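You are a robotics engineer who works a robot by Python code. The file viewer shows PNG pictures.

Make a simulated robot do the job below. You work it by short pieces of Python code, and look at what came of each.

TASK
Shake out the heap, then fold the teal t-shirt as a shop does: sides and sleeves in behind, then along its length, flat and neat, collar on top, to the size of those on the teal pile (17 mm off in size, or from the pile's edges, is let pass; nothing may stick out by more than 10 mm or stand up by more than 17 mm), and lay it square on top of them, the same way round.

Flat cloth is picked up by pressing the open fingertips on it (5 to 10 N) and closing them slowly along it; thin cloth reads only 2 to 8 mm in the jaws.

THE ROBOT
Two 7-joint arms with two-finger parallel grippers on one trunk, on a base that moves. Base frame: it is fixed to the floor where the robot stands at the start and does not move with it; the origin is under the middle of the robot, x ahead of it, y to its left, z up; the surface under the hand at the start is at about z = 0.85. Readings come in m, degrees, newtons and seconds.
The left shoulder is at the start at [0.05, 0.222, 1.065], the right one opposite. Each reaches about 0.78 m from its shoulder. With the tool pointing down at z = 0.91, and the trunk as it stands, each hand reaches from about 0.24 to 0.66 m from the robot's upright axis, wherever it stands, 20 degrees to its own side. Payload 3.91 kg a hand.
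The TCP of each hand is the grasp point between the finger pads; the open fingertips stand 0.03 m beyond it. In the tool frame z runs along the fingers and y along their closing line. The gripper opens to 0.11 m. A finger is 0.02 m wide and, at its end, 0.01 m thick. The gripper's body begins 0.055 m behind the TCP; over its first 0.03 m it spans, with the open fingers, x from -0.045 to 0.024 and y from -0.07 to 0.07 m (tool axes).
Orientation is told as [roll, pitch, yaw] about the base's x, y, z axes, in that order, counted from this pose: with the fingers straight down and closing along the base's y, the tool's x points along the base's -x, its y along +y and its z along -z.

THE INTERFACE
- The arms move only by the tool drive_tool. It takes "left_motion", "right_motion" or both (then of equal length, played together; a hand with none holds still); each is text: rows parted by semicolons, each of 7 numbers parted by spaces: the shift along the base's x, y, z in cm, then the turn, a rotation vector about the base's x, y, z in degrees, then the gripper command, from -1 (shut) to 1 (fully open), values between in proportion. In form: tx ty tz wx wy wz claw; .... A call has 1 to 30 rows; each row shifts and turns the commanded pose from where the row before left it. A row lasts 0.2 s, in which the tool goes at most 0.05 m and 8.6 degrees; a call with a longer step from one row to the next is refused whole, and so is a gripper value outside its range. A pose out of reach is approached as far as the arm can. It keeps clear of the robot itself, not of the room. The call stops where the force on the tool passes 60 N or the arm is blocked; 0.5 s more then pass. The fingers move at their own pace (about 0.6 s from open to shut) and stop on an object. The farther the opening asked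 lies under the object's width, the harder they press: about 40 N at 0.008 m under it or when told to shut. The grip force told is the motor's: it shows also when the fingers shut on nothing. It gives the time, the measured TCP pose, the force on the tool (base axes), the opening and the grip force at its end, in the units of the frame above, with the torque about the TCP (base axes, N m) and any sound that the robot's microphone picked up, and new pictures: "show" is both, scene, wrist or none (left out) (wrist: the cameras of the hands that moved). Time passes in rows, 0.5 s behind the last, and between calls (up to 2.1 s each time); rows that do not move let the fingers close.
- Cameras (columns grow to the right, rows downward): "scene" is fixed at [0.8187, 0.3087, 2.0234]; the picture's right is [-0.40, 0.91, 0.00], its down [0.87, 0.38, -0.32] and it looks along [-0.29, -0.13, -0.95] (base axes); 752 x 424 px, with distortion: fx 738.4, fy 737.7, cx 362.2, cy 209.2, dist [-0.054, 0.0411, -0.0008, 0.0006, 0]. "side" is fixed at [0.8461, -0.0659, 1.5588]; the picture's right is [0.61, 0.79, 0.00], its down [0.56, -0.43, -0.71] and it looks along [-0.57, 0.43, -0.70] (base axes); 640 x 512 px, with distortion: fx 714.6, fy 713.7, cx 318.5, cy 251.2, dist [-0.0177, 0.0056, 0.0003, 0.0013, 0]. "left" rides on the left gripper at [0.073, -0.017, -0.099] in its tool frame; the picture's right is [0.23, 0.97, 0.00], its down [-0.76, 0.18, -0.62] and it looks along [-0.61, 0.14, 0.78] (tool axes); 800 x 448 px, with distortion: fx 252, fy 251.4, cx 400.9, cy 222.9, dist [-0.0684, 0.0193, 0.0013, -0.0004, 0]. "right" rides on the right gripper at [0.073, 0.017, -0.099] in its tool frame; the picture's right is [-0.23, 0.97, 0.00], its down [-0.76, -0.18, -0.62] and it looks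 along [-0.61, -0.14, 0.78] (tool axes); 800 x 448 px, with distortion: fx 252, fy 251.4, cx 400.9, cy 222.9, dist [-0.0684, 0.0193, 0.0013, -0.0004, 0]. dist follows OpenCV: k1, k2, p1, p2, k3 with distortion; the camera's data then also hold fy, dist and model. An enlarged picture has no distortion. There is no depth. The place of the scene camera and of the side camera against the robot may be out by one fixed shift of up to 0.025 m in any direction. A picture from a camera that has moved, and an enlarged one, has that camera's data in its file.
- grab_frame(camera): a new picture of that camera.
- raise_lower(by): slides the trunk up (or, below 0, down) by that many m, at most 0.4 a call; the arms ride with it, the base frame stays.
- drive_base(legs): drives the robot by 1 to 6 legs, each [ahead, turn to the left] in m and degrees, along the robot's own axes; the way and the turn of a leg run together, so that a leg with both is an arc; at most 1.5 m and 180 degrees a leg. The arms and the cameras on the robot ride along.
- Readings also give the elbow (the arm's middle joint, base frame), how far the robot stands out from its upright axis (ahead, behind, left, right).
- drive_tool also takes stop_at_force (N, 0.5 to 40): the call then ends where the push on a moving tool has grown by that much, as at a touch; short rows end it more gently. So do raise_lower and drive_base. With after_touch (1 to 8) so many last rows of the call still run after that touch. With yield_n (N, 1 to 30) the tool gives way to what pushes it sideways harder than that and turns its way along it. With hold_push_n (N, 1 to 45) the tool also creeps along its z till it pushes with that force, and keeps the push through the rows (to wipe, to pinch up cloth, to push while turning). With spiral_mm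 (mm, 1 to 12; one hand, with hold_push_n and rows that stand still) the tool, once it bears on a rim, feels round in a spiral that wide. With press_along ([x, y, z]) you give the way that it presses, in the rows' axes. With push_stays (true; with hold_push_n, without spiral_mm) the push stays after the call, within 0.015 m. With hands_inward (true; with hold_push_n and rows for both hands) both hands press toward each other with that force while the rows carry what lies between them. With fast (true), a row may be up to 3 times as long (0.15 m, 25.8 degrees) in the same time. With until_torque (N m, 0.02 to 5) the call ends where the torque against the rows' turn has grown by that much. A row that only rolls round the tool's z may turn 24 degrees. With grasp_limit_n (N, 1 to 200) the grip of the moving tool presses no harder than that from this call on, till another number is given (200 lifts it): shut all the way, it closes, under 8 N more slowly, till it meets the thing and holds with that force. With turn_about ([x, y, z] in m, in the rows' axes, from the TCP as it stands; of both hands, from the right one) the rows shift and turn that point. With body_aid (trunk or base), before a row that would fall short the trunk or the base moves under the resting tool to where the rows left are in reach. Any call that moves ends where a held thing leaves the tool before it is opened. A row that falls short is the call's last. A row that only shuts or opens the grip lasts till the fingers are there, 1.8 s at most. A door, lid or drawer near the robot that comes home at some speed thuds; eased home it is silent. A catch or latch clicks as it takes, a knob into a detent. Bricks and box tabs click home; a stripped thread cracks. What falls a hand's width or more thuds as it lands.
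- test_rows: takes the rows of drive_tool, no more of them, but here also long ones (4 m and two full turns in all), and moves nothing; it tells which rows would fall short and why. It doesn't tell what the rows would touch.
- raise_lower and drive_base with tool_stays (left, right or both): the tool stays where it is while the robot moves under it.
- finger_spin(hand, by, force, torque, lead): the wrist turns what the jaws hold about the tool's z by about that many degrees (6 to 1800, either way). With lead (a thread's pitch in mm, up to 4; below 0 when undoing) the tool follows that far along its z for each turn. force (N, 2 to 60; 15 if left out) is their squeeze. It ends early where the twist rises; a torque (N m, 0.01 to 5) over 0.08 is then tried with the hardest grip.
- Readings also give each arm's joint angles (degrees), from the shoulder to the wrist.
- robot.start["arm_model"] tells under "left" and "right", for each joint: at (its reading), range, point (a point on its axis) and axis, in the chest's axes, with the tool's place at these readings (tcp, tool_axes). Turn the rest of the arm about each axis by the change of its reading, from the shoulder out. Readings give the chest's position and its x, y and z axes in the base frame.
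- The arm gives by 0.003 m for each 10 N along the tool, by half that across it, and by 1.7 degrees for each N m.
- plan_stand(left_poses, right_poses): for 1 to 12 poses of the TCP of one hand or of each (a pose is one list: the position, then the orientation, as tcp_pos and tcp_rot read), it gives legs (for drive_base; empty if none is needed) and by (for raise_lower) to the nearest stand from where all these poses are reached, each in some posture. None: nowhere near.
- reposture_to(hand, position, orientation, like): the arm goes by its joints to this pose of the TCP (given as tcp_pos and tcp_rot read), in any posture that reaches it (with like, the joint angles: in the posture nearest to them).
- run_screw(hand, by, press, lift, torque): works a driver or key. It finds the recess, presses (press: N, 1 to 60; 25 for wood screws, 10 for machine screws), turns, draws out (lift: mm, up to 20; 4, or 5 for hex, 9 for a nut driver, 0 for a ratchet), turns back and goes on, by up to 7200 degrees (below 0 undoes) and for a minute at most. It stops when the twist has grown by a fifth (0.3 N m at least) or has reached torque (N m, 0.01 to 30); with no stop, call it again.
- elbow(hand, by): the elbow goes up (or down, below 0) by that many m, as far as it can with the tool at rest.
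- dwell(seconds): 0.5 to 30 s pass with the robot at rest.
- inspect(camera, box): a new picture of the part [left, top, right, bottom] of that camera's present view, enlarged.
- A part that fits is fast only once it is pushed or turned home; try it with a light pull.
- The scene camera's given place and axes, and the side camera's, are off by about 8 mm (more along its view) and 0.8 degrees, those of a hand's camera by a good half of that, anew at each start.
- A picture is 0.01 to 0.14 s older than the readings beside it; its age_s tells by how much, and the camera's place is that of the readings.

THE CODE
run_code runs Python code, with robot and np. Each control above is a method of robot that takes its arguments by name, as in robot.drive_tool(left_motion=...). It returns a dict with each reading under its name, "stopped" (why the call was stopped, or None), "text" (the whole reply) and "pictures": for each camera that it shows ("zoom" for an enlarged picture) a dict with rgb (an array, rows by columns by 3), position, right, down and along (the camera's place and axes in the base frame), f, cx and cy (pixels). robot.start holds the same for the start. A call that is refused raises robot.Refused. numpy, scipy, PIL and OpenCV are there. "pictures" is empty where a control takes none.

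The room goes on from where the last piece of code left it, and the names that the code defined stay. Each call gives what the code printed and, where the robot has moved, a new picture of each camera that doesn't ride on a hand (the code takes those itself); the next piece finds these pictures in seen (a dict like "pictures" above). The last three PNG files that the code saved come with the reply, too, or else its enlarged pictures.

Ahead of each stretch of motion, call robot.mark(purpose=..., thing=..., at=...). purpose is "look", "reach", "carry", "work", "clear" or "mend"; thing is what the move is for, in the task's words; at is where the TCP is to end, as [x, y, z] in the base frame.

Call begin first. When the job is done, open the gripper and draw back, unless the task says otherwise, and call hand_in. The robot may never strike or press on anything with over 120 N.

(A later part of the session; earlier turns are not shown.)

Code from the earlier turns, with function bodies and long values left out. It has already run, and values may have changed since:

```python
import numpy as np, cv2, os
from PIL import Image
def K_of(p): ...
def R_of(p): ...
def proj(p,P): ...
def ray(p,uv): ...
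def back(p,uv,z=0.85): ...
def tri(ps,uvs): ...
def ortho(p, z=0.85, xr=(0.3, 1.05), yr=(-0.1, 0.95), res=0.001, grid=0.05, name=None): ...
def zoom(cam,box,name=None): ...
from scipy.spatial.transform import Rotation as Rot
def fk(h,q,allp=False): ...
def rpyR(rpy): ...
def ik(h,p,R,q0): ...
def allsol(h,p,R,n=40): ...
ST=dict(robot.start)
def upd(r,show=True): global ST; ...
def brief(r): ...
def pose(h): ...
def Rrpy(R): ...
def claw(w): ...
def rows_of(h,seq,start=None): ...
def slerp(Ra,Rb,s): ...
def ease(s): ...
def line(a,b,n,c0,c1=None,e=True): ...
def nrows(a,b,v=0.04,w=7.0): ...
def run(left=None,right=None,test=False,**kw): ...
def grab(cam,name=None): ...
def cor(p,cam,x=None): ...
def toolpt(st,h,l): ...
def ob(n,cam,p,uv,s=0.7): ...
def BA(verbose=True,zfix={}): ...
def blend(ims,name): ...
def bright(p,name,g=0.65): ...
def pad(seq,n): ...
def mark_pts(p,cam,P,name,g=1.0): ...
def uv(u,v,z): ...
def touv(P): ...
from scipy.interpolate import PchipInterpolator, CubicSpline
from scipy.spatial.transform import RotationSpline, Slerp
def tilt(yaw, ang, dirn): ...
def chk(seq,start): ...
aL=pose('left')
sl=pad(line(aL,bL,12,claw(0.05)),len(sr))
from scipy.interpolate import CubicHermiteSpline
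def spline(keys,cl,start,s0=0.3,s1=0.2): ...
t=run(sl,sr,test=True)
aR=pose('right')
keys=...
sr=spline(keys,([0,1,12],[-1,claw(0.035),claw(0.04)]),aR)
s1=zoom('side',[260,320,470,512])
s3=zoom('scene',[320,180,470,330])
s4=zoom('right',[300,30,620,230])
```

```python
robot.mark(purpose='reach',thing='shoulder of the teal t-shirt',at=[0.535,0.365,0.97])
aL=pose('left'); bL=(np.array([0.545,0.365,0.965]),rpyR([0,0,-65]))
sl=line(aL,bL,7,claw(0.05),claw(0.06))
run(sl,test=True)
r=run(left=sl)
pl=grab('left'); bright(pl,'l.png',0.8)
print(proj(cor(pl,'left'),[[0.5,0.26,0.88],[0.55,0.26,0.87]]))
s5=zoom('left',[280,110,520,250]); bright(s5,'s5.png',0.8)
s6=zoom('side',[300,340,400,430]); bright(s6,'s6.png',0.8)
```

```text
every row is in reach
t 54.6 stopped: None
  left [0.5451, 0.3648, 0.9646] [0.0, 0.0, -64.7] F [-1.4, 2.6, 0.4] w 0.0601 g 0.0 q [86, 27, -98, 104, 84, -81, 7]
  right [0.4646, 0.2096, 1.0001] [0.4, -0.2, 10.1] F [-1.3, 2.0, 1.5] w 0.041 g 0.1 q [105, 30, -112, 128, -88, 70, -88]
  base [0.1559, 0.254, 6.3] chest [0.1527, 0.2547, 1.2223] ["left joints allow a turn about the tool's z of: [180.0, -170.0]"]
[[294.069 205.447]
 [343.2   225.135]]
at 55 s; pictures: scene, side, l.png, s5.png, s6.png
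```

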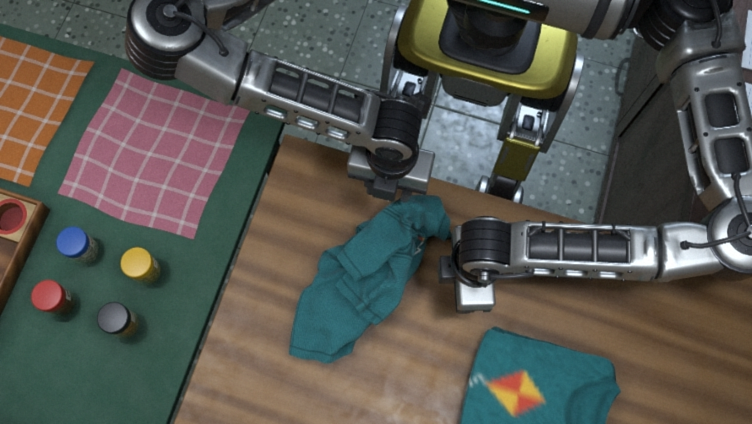

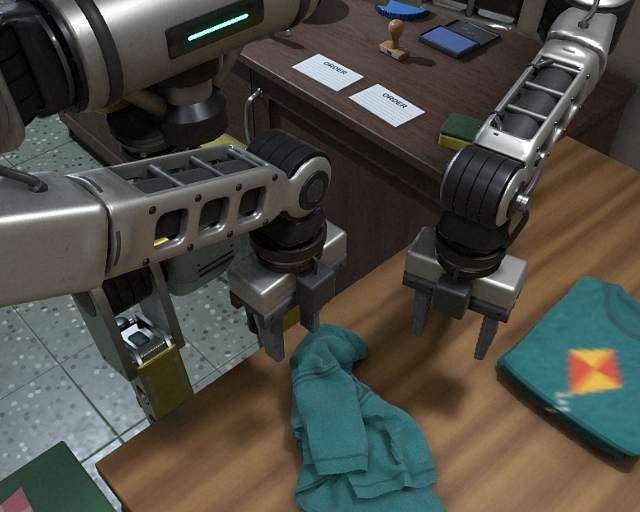

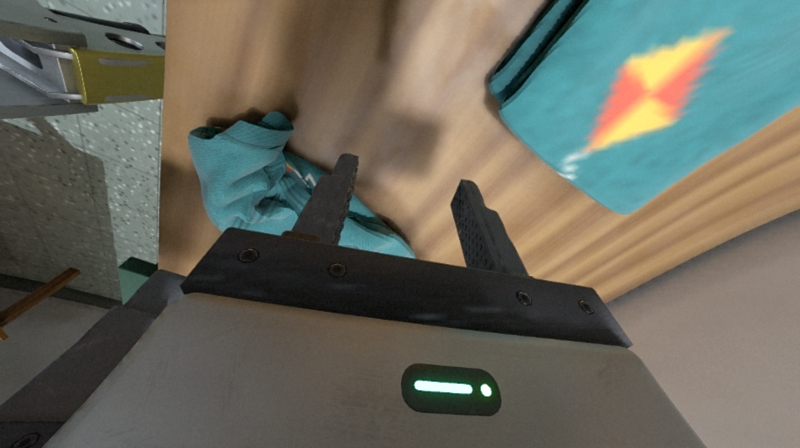

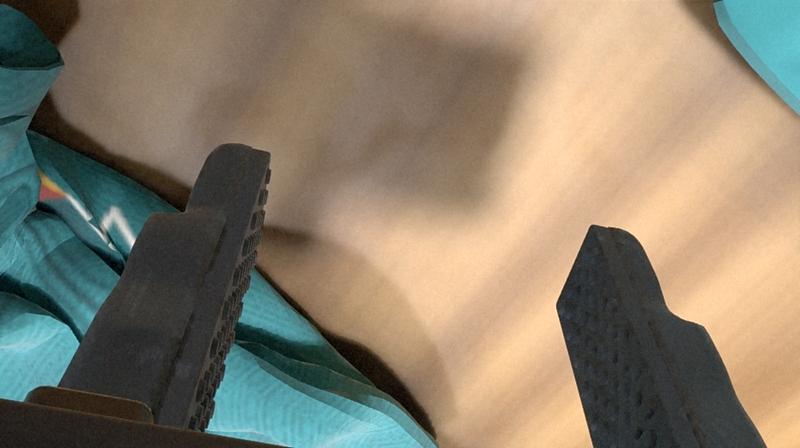

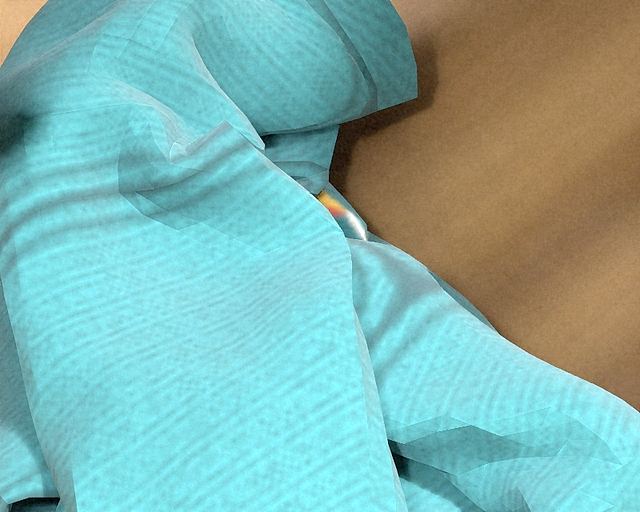

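```python
s7=zoom('left',[175,100,375,250]); bright(s7,'s7.png',0.8)
s8=zoom('scene',[365,190,465,275]); bright(s8,'s8.png',0.8)
s9=zoom('right',[385,90,545,220]); bright(s9,'s9.png',0.8)
```

```text
at 55 s; pictures: s7.png, s8.png, s9.png
```

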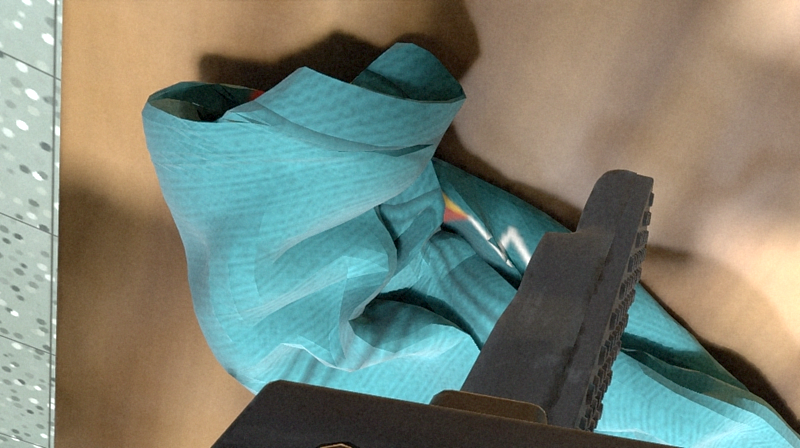

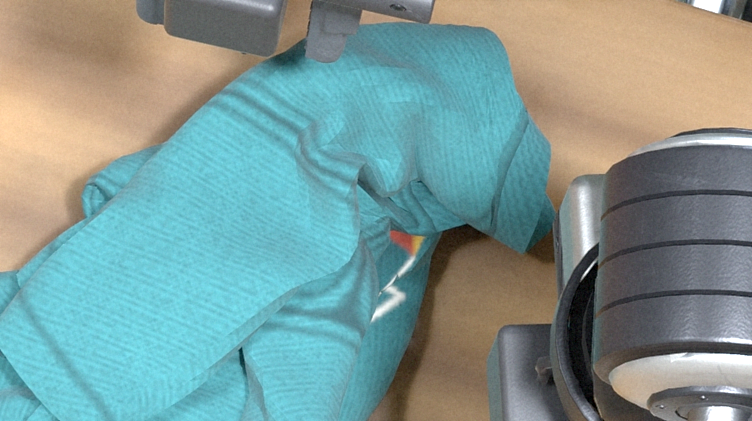

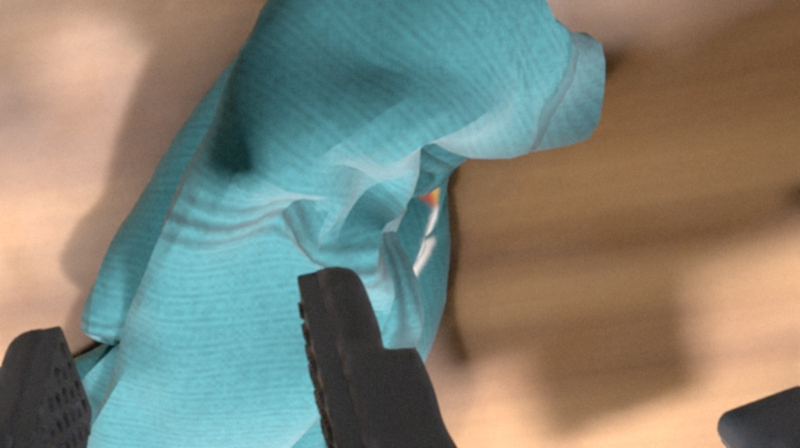

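```python
S6=cor(s6,'side');S7=cor(s7,'left');S8=cor(s8,'scene');S9=cor(s9,'right');S1=cor(s1,'side');S3=cor(s3,'scene')
def epi(pa,uva,pb,zs=(0.85,0.86,0.87,0.88,0.89,0.90,0.91,0.92)):
    return np.array([proj(pb,back(pa,[uva],z))[0] for z in zs])
def show_epi(pa,uvs,pbs,names):
    cols=[(255,0,0),(255,255,0),(255,0,255),(0,0,255),(255,128,0),(255,255,255)]
    for pb,nm in zip(pbs,names):
        im=pb['rgb'].astype(float)/255; im=((im/np.percentile(im,99.5)).clip(0,1)**0.9*255).astype(np.uint8)
        for uva,c in zip(uvs,cols):
            for i,(u,v) in enumerate(epi(pa,uva,pb)):
                if abs(u)<3000: cv2.circle(im,(int(u),int(v)),3 if i%5==0 else 2,c,-1)
        Image.fromarray(im).save(nm)
show_epi(S8,[(362,157),(360,235),(368,328),(300,150),(270,305)],[S6,S7,S9],['e1.png','e2.png','e3.png'])
```

```text
at 55 s; pictures: e1.png, e2.png, e3.png
```

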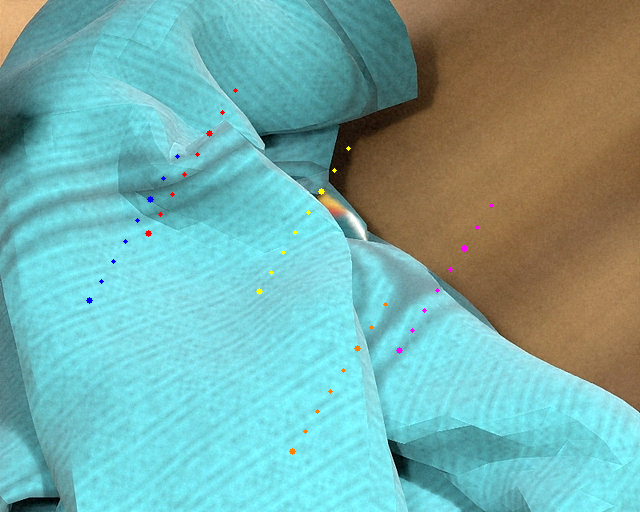

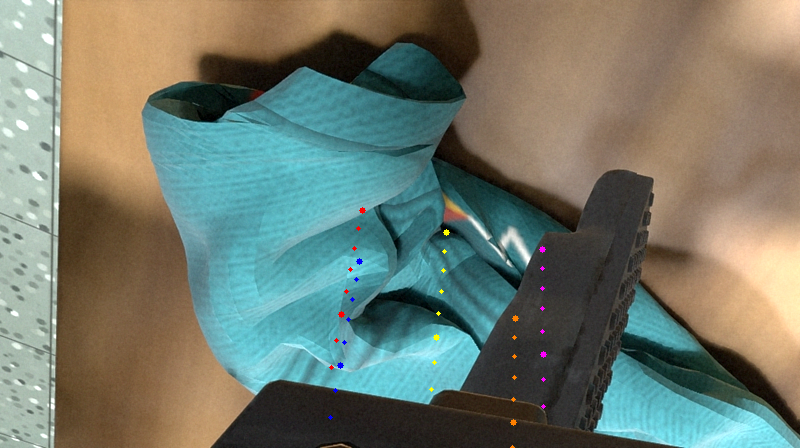

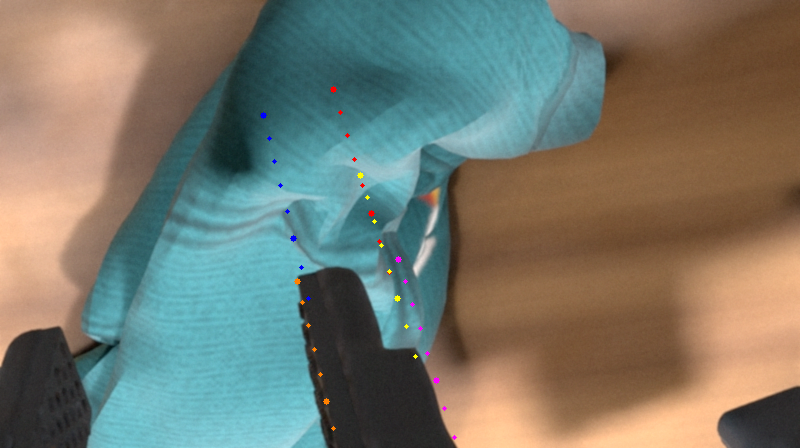

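```python
PA=back(S8,[(362,160)],0.904)[0]; PY=back(S8,[(360,235)],0.897)[0]; PB=back(S8,[(368,328)],0.878)[0]
print(PA,PY,PB)
yawA=15.0; RA=rpyR([0,0,yawA]); ya=RA[:,1]; xa=-RA[:,0]
gA=PA+xa*0.008-ya*0.007; gA[2]=0.915
print(gA)
robot.mark(purpose='reach',thing='right shoulder of the teal t-shirt',at=[float(v) for v in gA])
aR=pose('right'); aL=pose('left')
up=gA+[0,0,0.04]
sl=line(aL,(np.array([0.555,0.425,0.985]),rpyR([0,0,-125])),9,claw(0.06),claw(0.05))
sr=spline([(3,aR[0]+(up-aR[0])*[0.3,0.3,0.1],slerp(aR[1],RA,0.5)),(9,up,RA)],claw(0.04),aR)
print(chk(sl,aL),chk(sr,aR))
run(sl,sr,test=True)
r=run(sl,sr)
def tipsat(h,z,w=None):
    p,R=pose(h); w=ST[h+'_gripper_width'] if w is None else w
    out=[]
    for sx in(-1,1):
        for sy in(-1,1):
            q=p+R@np.array([sx*0.01,sy*w/2,0.03]); out.append(np.r_[q[:2],z])
    return out
z=zoom('right',[300,90,520,230]); mark_pts(z,'right',tipsat('right',0.90),'m.png',0.8)
z=zoom('side',[280,310,420,430]); mark_pts(z,'side',tipsat('right',0.90),'m2.png',0.8)
```

```text
[0.473 0.257 0.904] [0.494 0.265 0.897] [0.516 0.278 0.878]
[0.483 0.252 0.915]
(9, np.float64(0.0089), np.float64(8.35)) (9, np.float64(0.0113), np.float64(0.82))
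every row is in reach
t 56.7 stopped: None
  left [0.5553, 0.4246, 0.9851] [0.3, 0.1, -125.4] F [-1.7, 1.3, -0.4] w 0.051 g 0.1 q [89, 37, -98, 106, 87, -82, -62]
  right [0.4825, 0.2523, 0.955] [-0.3, 0.0, 15.0] F [-0.7, -0.5, 2.3] w 0.041 g 0.2 q [99, 19, -115, 117, -92, 67, -93]
  base [0.1559, 0.254, 6.3] chest [0.1528, 0.2548, 1.224] ["left joints allow a turn about the tool's z of: [110.0, -230.0]", "right joints allow a turn about the tool's z of: [260.0, -70.0]"]
at 57 s; pictures: scene, side, m.png, m2.png
```

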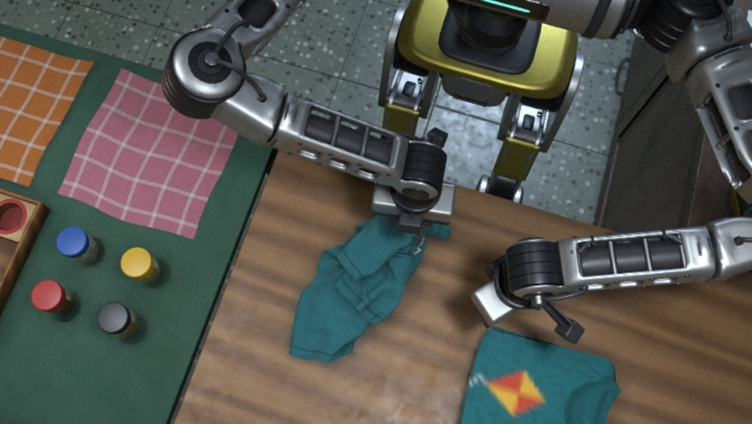

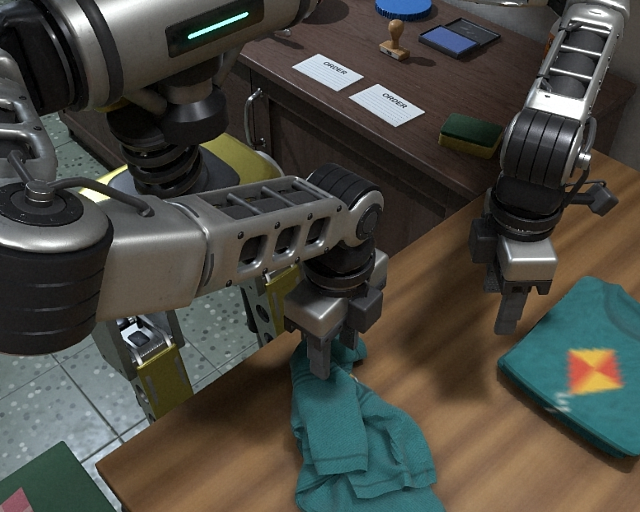

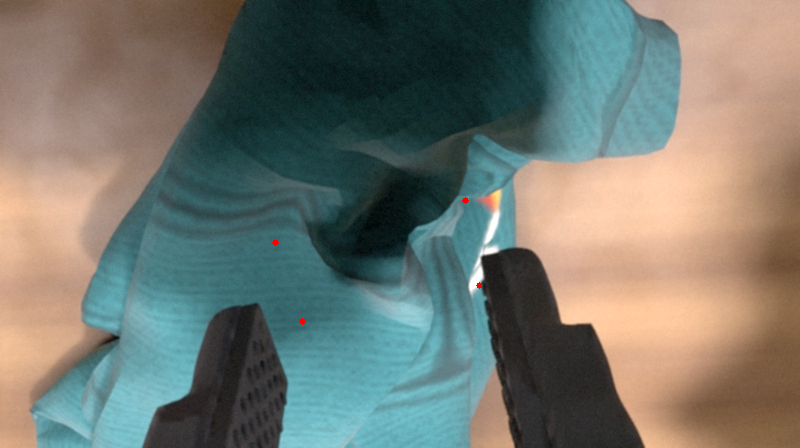

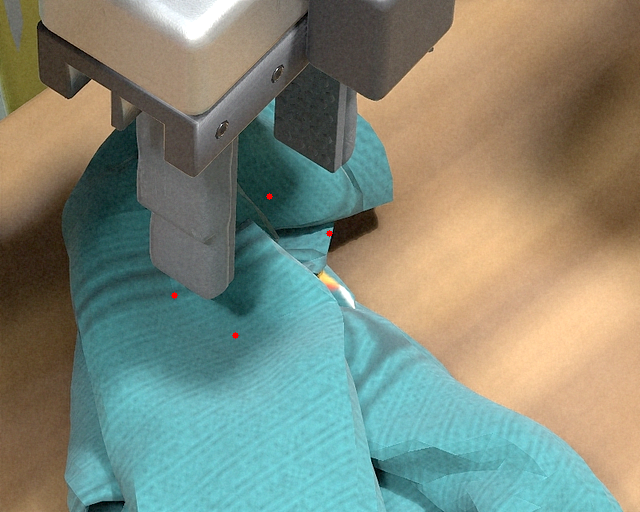

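```python
aR=pose('right'); g=(gA+ya*0.002+[0,0,-0.001],RA)
sr=line(aR,g,4,claw(0.04))+[(g[0],g[1],claw(0.02)),(g[0],g[1],-1)]
r=run(right=sr)
z=zoom('right',[300,90,520,230]); bright(z,'m.png',0.8)
z=zoom('side',[280,310,420,430]); bright(z,'m2.png',0.8)
z=zoom('left',[150,100,450,268]); bright(z,'m3.png',0.8)
```

```text
t 59.5 stopped: None
  left [0.5552, 0.4243, 0.9851] [0.3, 0.2, -125.2] F [-1.5, 1.3, -0.3] w 0.051 g 0.1 q [89, 37, -98, 106, 87, -81, -62]
  right [0.4822, 0.2535, 0.9135] [0.2, 0.1, 15.1] F [-0.8, 0.4, 2.1] w 0.0042 g 39.9 q [94, 18, -118, 114, -98, 64, -92]
  base [0.1559, 0.254, 6.3] chest [0.1528, 0.2547, 1.224] ["right joints allow a turn about the tool's z of: [270.0, -80.0]"]
at 60 s; pictures: scene, side, m.png, m2.png, m3.png
```

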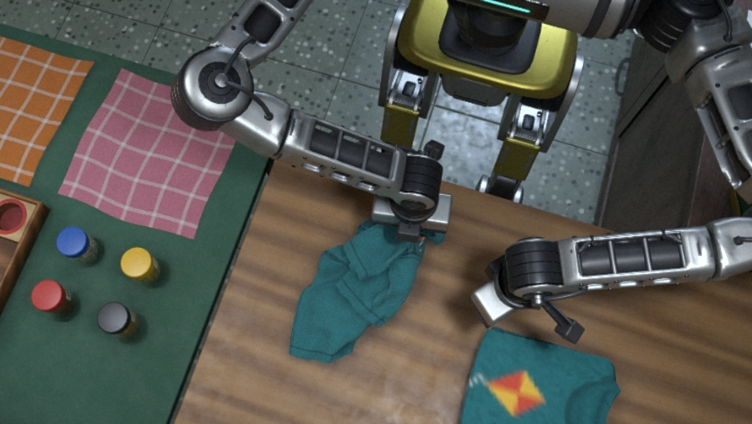

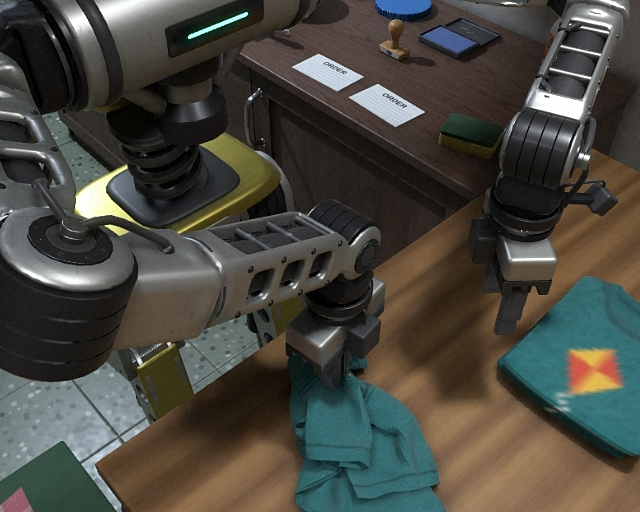

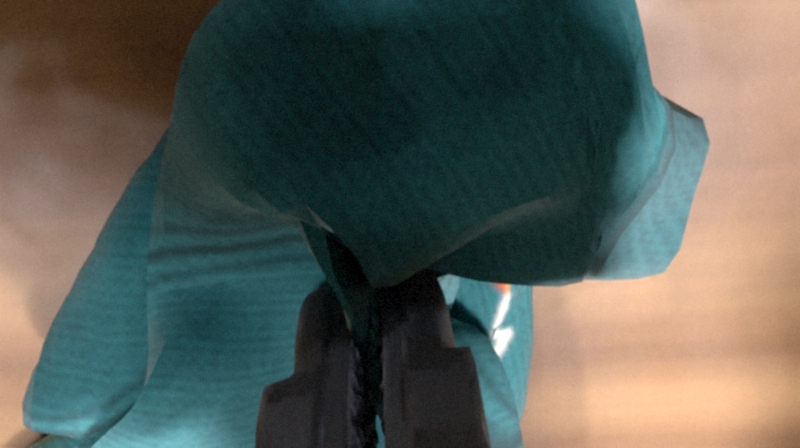

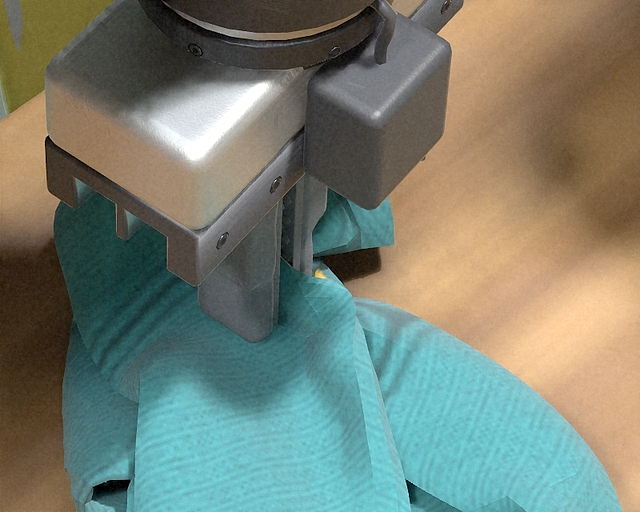

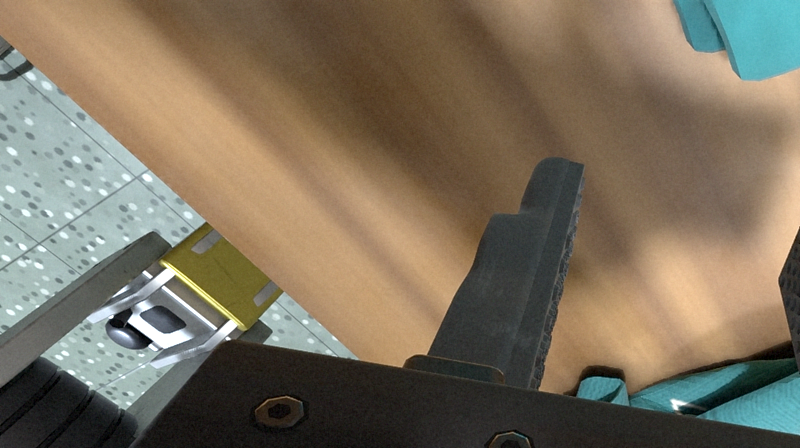

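```python
aR=pose('right')
tgt=np.array([0.475,0.095,0.965])
robot.mark(purpose='work',thing='right shoulder of the teal t-shirt (open the shirt out)',at=[float(v) for v in tgt])
sr=spline([(3,aR[0]+[0,-0.01,0.05],rpyR([0,0,0])),(9,np.array([0.478,0.17,1.0]),rpyR([0,0,-45])),(14,tgt,rpyR([0,0,-84]))],-1,aR)
print(chk(sr,aR)); run(right=sr,test=True)
r=run(right=sr)
s1=zoom('side',[230,310,480,512]); bright(s1,'s1.png',0.85)
s3=zoom('scene',[290,170,470,330]); bright(s3,'s3.png',0.85)
pr=grab('right'); bright(pr,'r.png',0.8)
```

```text
(14, np.float64(0.0212), np.float64(7.8))
every row is in reach
t 62.8 stopped: None
  left [0.5551, 0.4244, 0.9853] [0.3, 0.2, -125.2] F [-2.2, 1.1, 0.0] w 0.051 g 0.1 q [89, 37, -98, 106, 86, -81, -62]
  right [0.4749, 0.0943, 0.9654] [0.1, -0.1, -84.0] F [2.0, 2.2, 1.5] w 0.0039 g 40.1 q [104, 54, -123, 135, -99, 69, -10]
  base [0.1559, 0.254, 6.3] chest [0.1529, 0.2547, 1.2251] ["right joints allow a turn about the tool's z of: [180.0, -160.0]"]
at 63 s; pictures: scene, side, s1.png, s3.png, r.png
```

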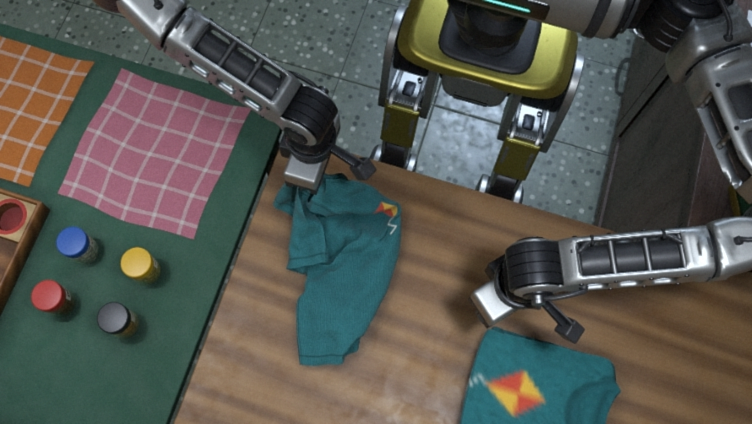

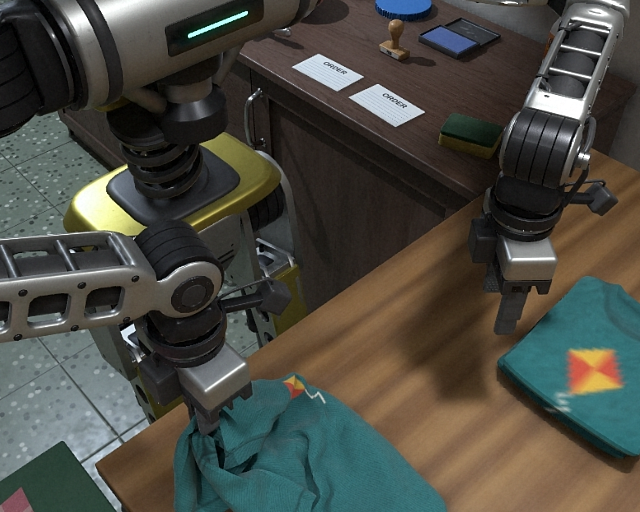

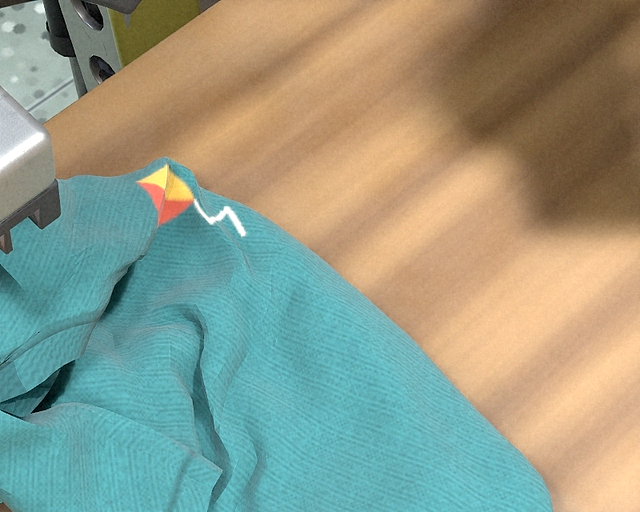

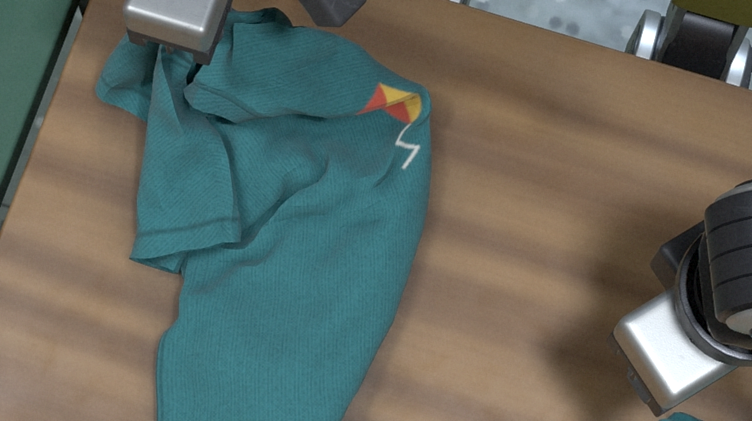

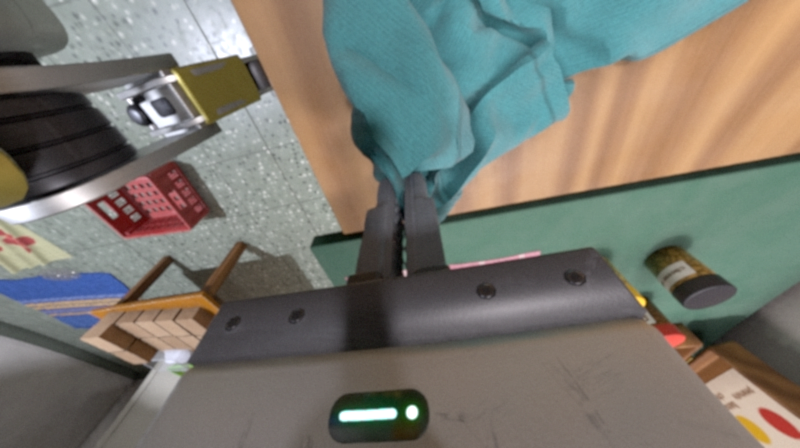

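```python
s1=zoom('side',[150,360,340,512]); bright(s1,'s1.png',0.85)
s3=zoom('scene',[260,150,420,290]); bright(s3,'s3.png',0.85)
s4=zoom('right',[280,0,640,230]); bright(s4,'s4.png',0.85)
```

```text
at 63 s; pictures: s1.png, s3.png, s4.png
```

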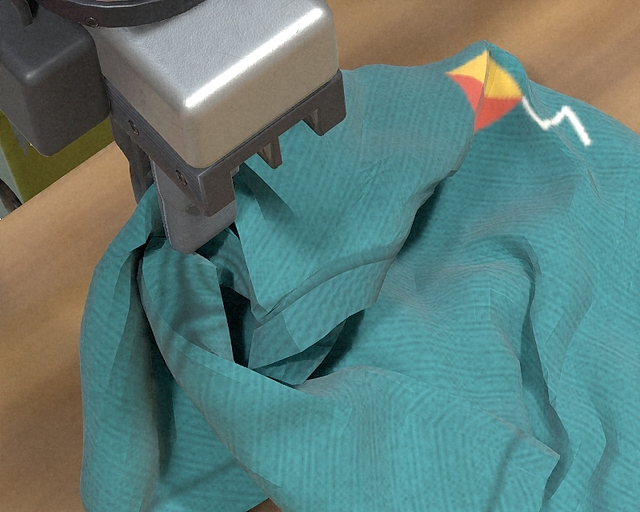

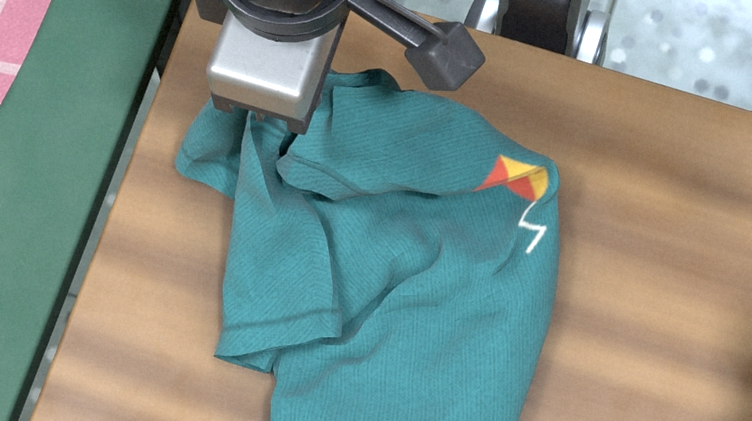

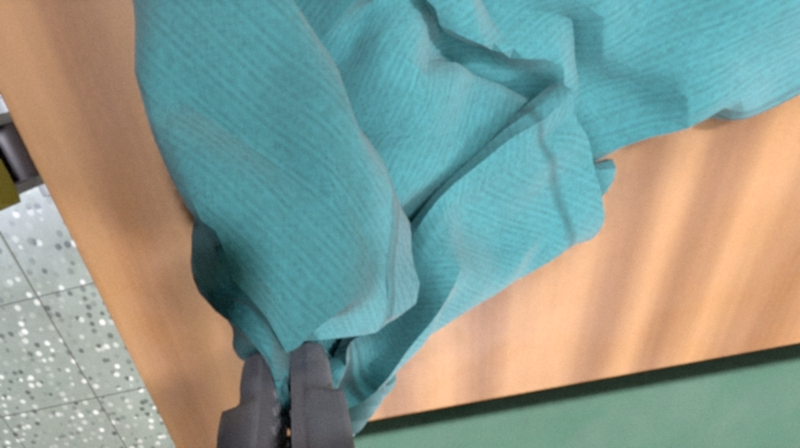

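```python
aR=pose('right')
tgt=uv(0.06,0.085,0.893)
robot.mark(purpose='mend',thing='shoulders of the teal t-shirt (both caught in one hand)',at=[float(v) for v in tgt])
Rr=rpyR([0,0,-84])
sr=spline([(5,tgt,Rr)],-1,aR)+[(tgt,Rr,claw(0.035))]
sr+=spline([(3,tgt+[0,-0.003,0.06],Rr),(8,uv(0.085,0.0,1.02),rpyR([0,0,-60]))],claw(0.035),(tgt,Rr))
print(chk(sr,aR)); run(right=sr,test=True)
r=run(right=sr)
s1=zoom('side',[130,360,340,512]); bright(s1,'s1.png',0.85)
s3=zoom('scene',[260,150,420,290]); bright(s3,'s3.png',0.85)
pr=grab('right'); bright(pr,'r.png',0.8)
```

```text
(14, np.float64(0.0286), np.float64(4.8))
every row is in reach
t 66.6 stopped: None
  left [0.555, 0.4244, 0.9854] [0.3, 0.2, -125.2] F [-1.8, 1.4, -0.4] w 0.051 g 0.1 q [89, 37, -98, 106, 87, -81, -62]
  right [0.4802, 0.0008, 1.0207] [0.1, 0.4, -60.0] F [0.0, 2.6, 0.0] w 0.035 g 0.1 q [111, 80, -116, 136, -91, 84, -59]
  base [0.1559, 0.254, 6.3] chest [0.1528, 0.2546, 1.2246] ["right joints allow a turn about the tool's z of: [230.0, -110.0]"]
at 67 s; pictures: scene, side, s1.png, s3.png, r.png
```

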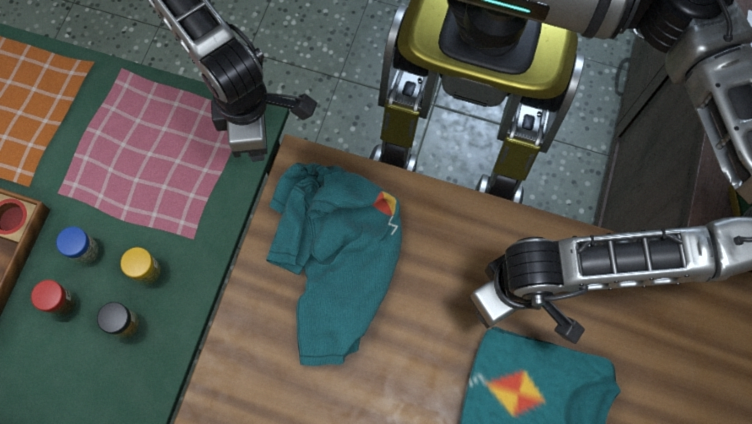

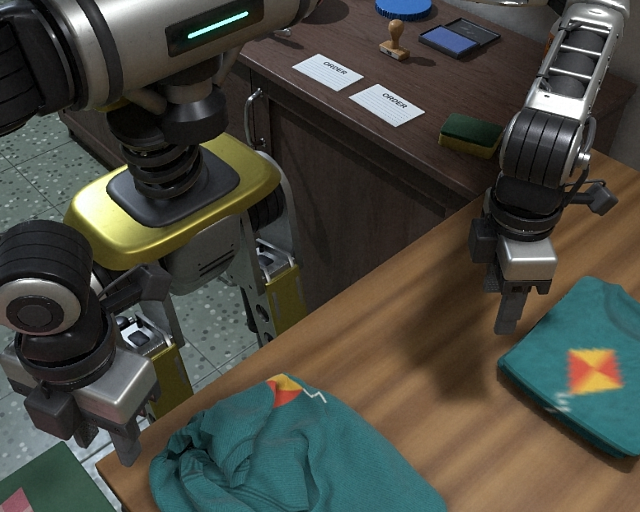

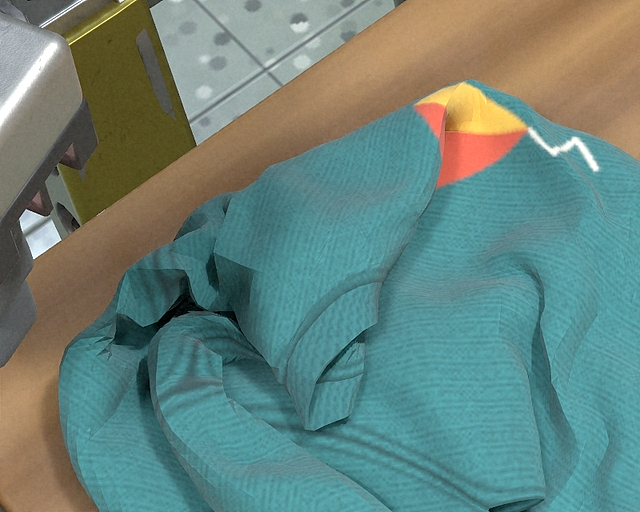

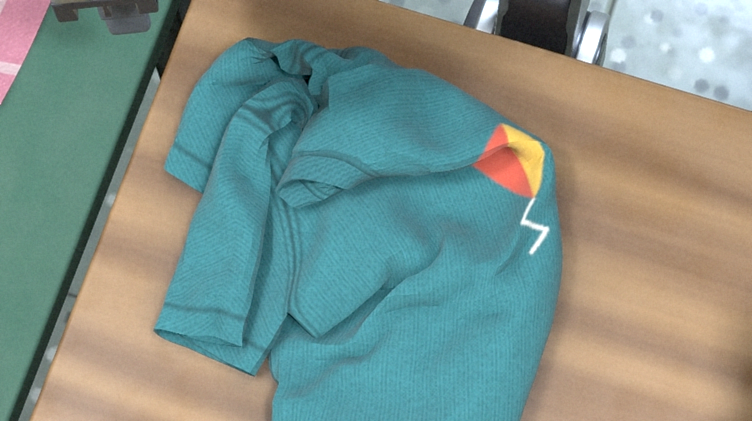

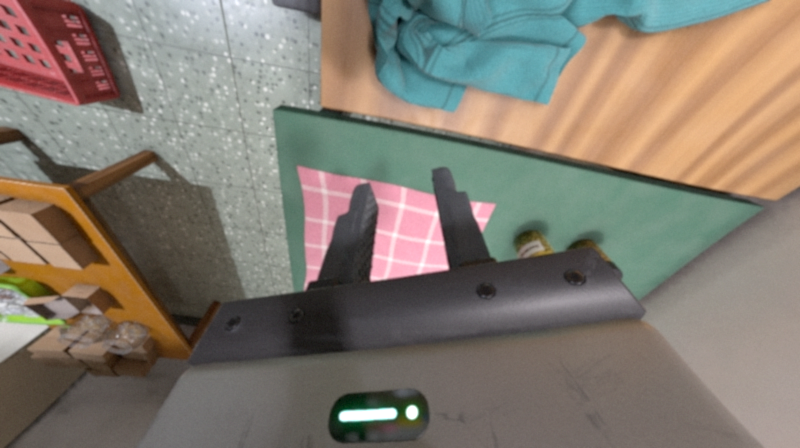

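```python
S1=cor(s1,'side');S3=cor(s3,'scene')
PB,e=tri([S1,S3],[(222,385),(268,130)]); print(PB,e)
print(tri([S1,S3],[(190,315),(297,85)]), tri([S1,S3],[(310,430),(280,195)]))
RB=rpyR([0,0,-156])
up=np.r_[PB[:2]+[0.003,-0.006],0.975]
aR=pose('right'); aL=pose('left')
sr=pad(line(aR,(np.array([0.50,-0.14,1.04]),rpyR([0,0,-70])),5,claw(0.035)),12)
sl=spline([(6,np.array([0.52,0.27,1.01]),rpyR([0,0,-140])),(12,up,RB)],([0,12],[claw(0.05),claw(0.035)]),aL)
print(chk(sl,aL),chk(sr,aR))
t=run(sl,sr,test=True)
if 'every row' in t['text'] and max(chk(sl,aL)[1],chk(sr,aR)[1])<0.05:
    robot.mark(purpose='reach',thing='left shoulder of the teal t-shirt',at=[float(v) for v in PB+[0,0,0.012]])
    r=run(sl,sr)
    z=zoom('left',[280,70,540,220]); mark_pts(z,'left',tipsat('left',PB[2])+[PB],'m.png',0.8)
    z2_=zoom('side',[140,390,290,512]); mark_pts(z2_,'side',tipsat('left',PB[2])+[PB],'m2.png',0.8)
```

```text
[0.49  0.075 0.879] [np.float64(0.0002656574896038634), np.float64(0.00026565748960389907)]
(array([0.461, 0.079, 0.88 ]), [np.float64(0.0006702026658890811), np.float64(0.0006702026658888974)]) (array([0.517, 0.094, 0.866]), [np.float64(0.0008565015354582864), np.float64(0.0008565015354581612)])
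(12, np.float64(0.0434), np.float64(2.67)) (12, np.float64(0.0356), np.float64(2.48))
left hand would fall short: row 11, 12 (row 11: joint 2 at its end (1 is at the shoulder); short by 0.004 m and 0.0 degrees; no clear posture reaches the last pose from here; it does with the tool turned by [-14.0, 5.0, 0.0] degrees about the base axes; with body_aid the robot looks for a place from which the rows are in reach)
at 67 s; pictures: scene, side
```

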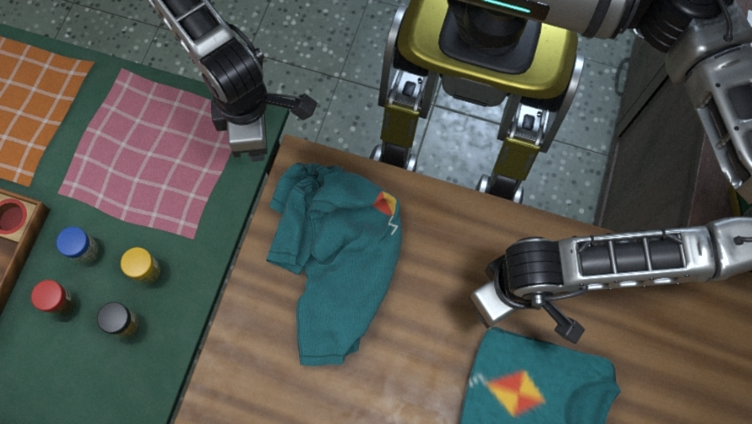

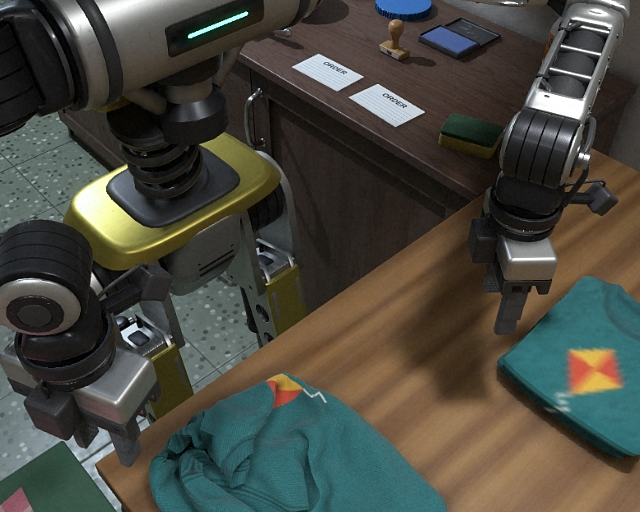

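```python
RB=tilt(-156,22,-66)
dB=np.array([np.cos(np.radians(-66)),np.sin(np.radians(-66)),0])
tipB=PB+dB*0.009; tipB[2]=0.868
gB=tipB-RB[:,2]*0.03
up=gB-RB[:,2]*0.05
sl=spline([(6,np.array([0.51,0.27,1.00]),tilt(-140,12,-66)),(12,up,RB)],([0,12],[claw(0.05),claw(0.035)]),aL)
print(chk(sl,aL),chk(sr,aR),gB)
t=run(sl+line((up,RB),(gB,RB),3,claw(0.035)),pad(sr,15),test=True)
def tips3(g,R,w): return [g+R@np.array([sx*0.01,sy*w/2,0.03]) for sx in(-1,1) for sy in(-1,1)]
if 'every row' in t['text'] and max(chk(sl,aL)[1],chk(sr,aR)[1])<0.05:
    robot.mark(purpose='reach',thing='left shoulder of the teal t-shirt',at=[float(v) for v in gB])
    r=run(sl,sr)
    z=zoom('left',[280,70,540,220]); mark_pts(z,'left',tips3(gB,RB,0.035)+[PB],'m.png',0.8)
    z2_=zoom('side',[140,390,290,512]); mark_pts(z2_,'side',tips3(gB,RB,0.035)+[PB],'m2.png',0.8)
```

```text
(12, np.float64(0.0395), np.float64(3.15)) (12, np.float64(0.0356), np.float64(2.48)) [0.489 0.077 0.896]
every row is in reach
t 69.4 stopped: None
  left [0.4811, 0.0938, 0.942] [21.8, -0.2, -155.9] F [-2.1, 1.8, -0.1] w 0.035 g 0.1 q [79, -10, -101, 92, 66, -63, -55]
  right [0.5, -0.139, 1.0393] [-0.2, -0.1, -70.1] F [-0.8, 1.9, 0.6] w 0.035 g 0.0 q [118, 99, -114, 120, -92, 95, -81]
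  base [0.1559, 0.254, 6.3] chest [0.1528, 0.2546, 1.2245] ["left joints allow a turn about the tool's z of: [120.0, -260.0]", "right joints allow a turn about the tool's z of: [250.0, -90.0]"]
at 69 s; pictures: scene, side, m.png, m2.png
```

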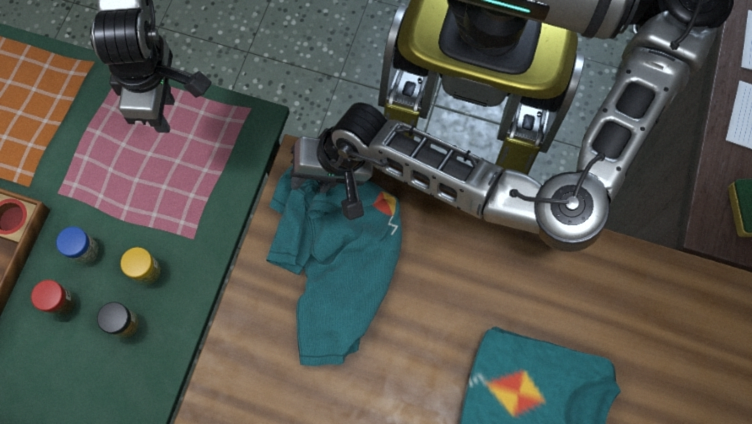

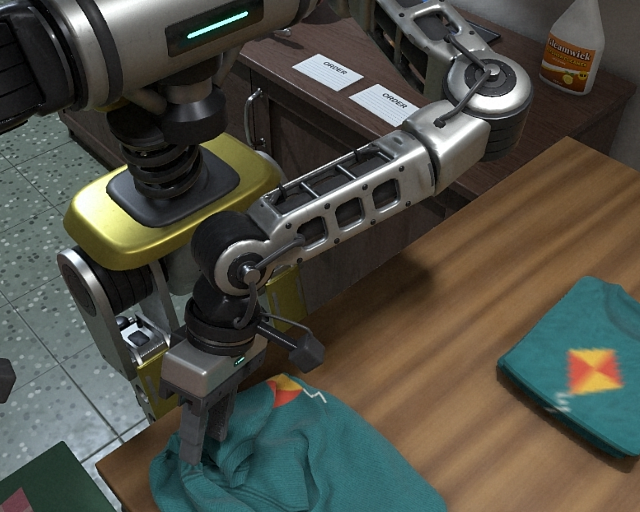

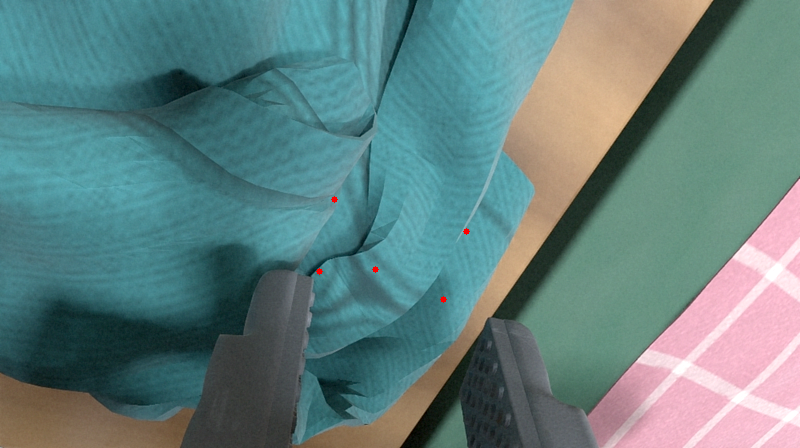

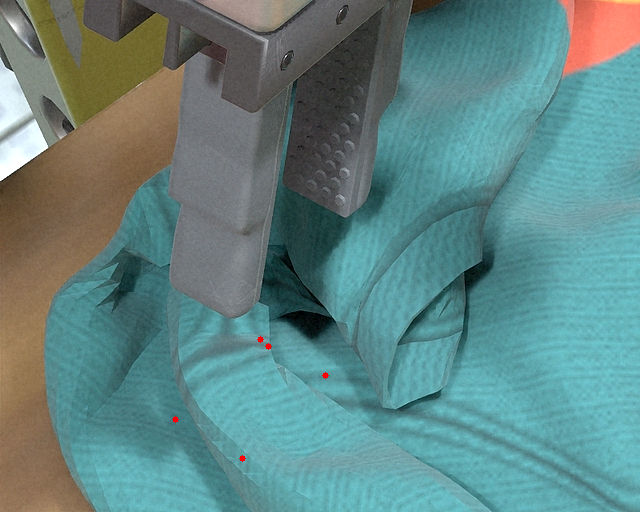

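```python
tipB=PB+dB*0.005; tipB[2]=0.869
gB=tipB-RB[:,2]*0.03
aL=pose('left')
sl=line(aL,(gB,RB),4,claw(0.03),claw(0.028))+[(gB,RB,-1)]
r=run(left=sl)
z=zoom('left',[280,70,540,220]); bright(z,'m.png',0.8)
z=zoom('side',[140,390,290,512]); bright(z,'m2.png',0.8)
```

```text
t 75.7 stopped: None
  left [0.4881, 0.0821, 0.8968] [22.3, 0.2, -155.9] F [-2.0, 0.7, 0.5] w 0.0022 g 9.2 q [74, -13, -105, 84, 63, -58, -57]
  right [0.5, -0.139, 1.0393] [-0.1, -0.1, -70.1] F [-0.8, 2.0, 0.7] w 0.035 g 0.0 q [118, 99, -114, 120, -92, 95, -81]
  base [0.1559, 0.254, 6.3] chest [0.1528, 0.2547, 1.2245] ["left joints allow a turn about the tool's z of: [120.0, -240.0]"]
at 76 s; pictures: scene, side, m.png, m2.png
```

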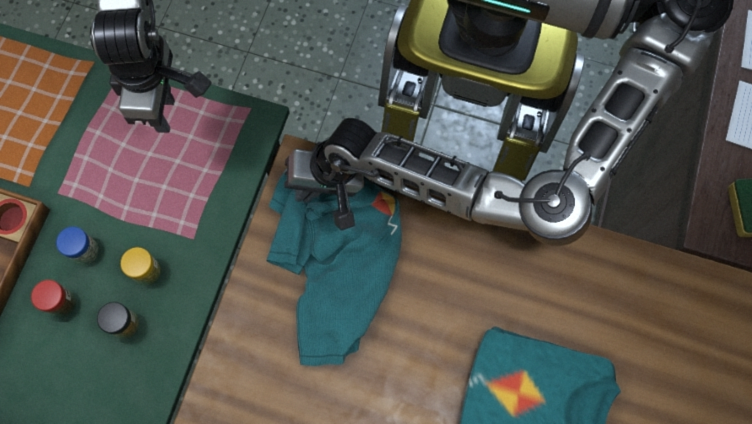

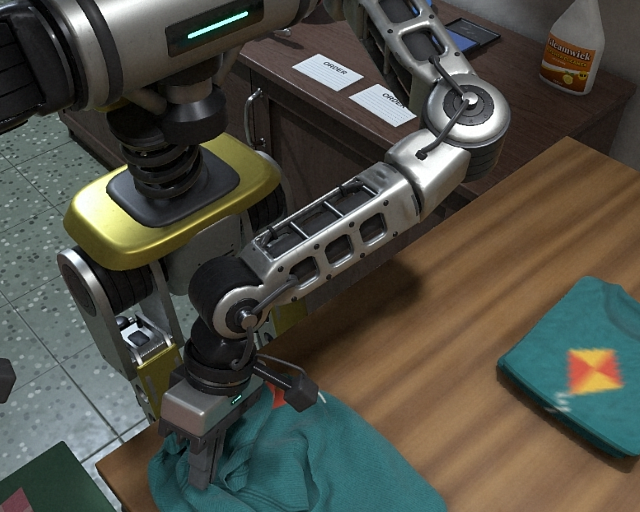

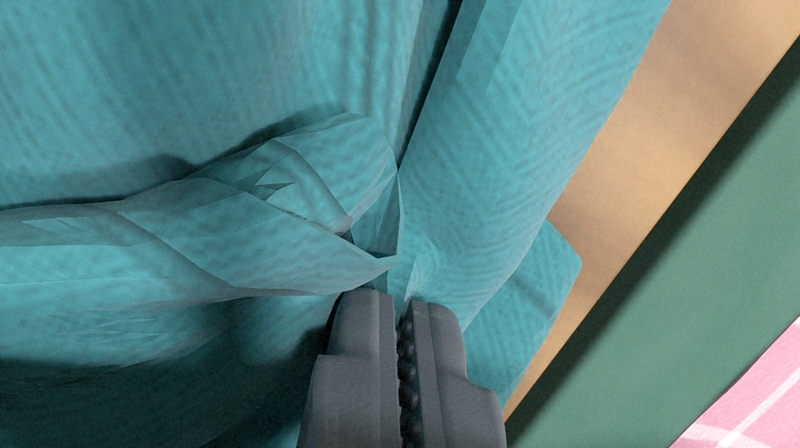

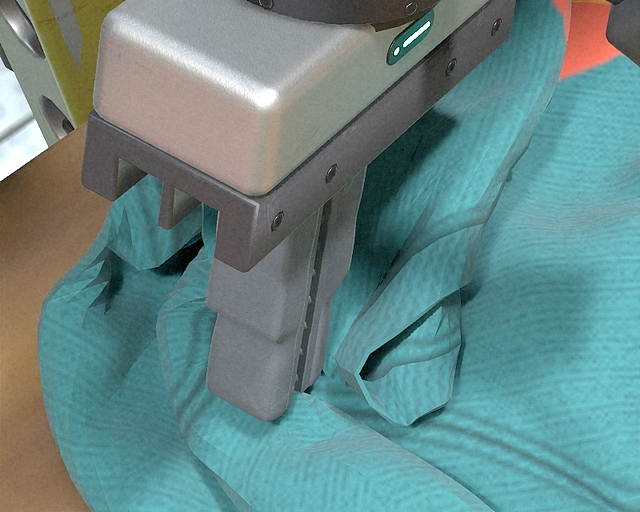

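```python
aL=pose('left'); aR=pose('right')
tgt=uv(0.085,0.335,0.955)
robot.mark(purpose='work',thing='left shoulder of the teal t-shirt (open the shirt out)',at=[float(v) for v in tgt])
sl=spline([(4,aL[0]+[0,0.03,0.06],tilt(-148,18,-66)),(10,np.array([0.475,0.215,1.01]),tilt(-118,8,-66)),(16,tgt,rpyR([0,0,-84]))],-1,aL)
sr=[(aR[0],aR[1],claw(0.035))]*8+line(aR,(uv(0.075,0.03,1.01),rpyR([0,0,-84])),8,claw(0.035))
print(chk(sl,aL),chk(sr,aR))
t=run(sl,sr,test=True)
if 'every row' in t['text']:
    r=run(sl,sr)
    s1=zoom('side',[130,310,430,512]); bright(s1,'s1.png',0.85)
    s3=zoom('scene',[260,150,500,380]); bright(s3,'s3.png',0.85)
    pr=grab('right'); bright(pr,'r.png',0.8)
```

```text
(16, np.float64(0.0287), np.float64(5.82)) (16, np.float64(0.0269), np.float64(2.14))
every row is in reach
t 79.8 stopped: None
  left [0.4454, 0.3331, 0.955] [-0.1, -0.1, -83.9] F [-1.2, 1.5, 0.3] w 0.0022 g 8.9 q [81, 25, -98, 123, 76, -84, 8]
  right [0.4683, 0.0295, 1.0104] [-0.3, -0.1, -84.1] F [1.3, -1.5, 1.7] w 0.035 g 0.0 q [112, 74, -120, 139, -93, 80, -26]
  base [0.1559, 0.2539, 6.3] chest [0.1527, 0.2545, 1.2254] ["left joints allow a turn about the tool's z of: [180.0, -170.0]", "right joints allow a turn about the tool's z of: [190.0, -140.0]"]
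at 80 s; pictures: scene, side, s1.png, s3.png, r.png
```

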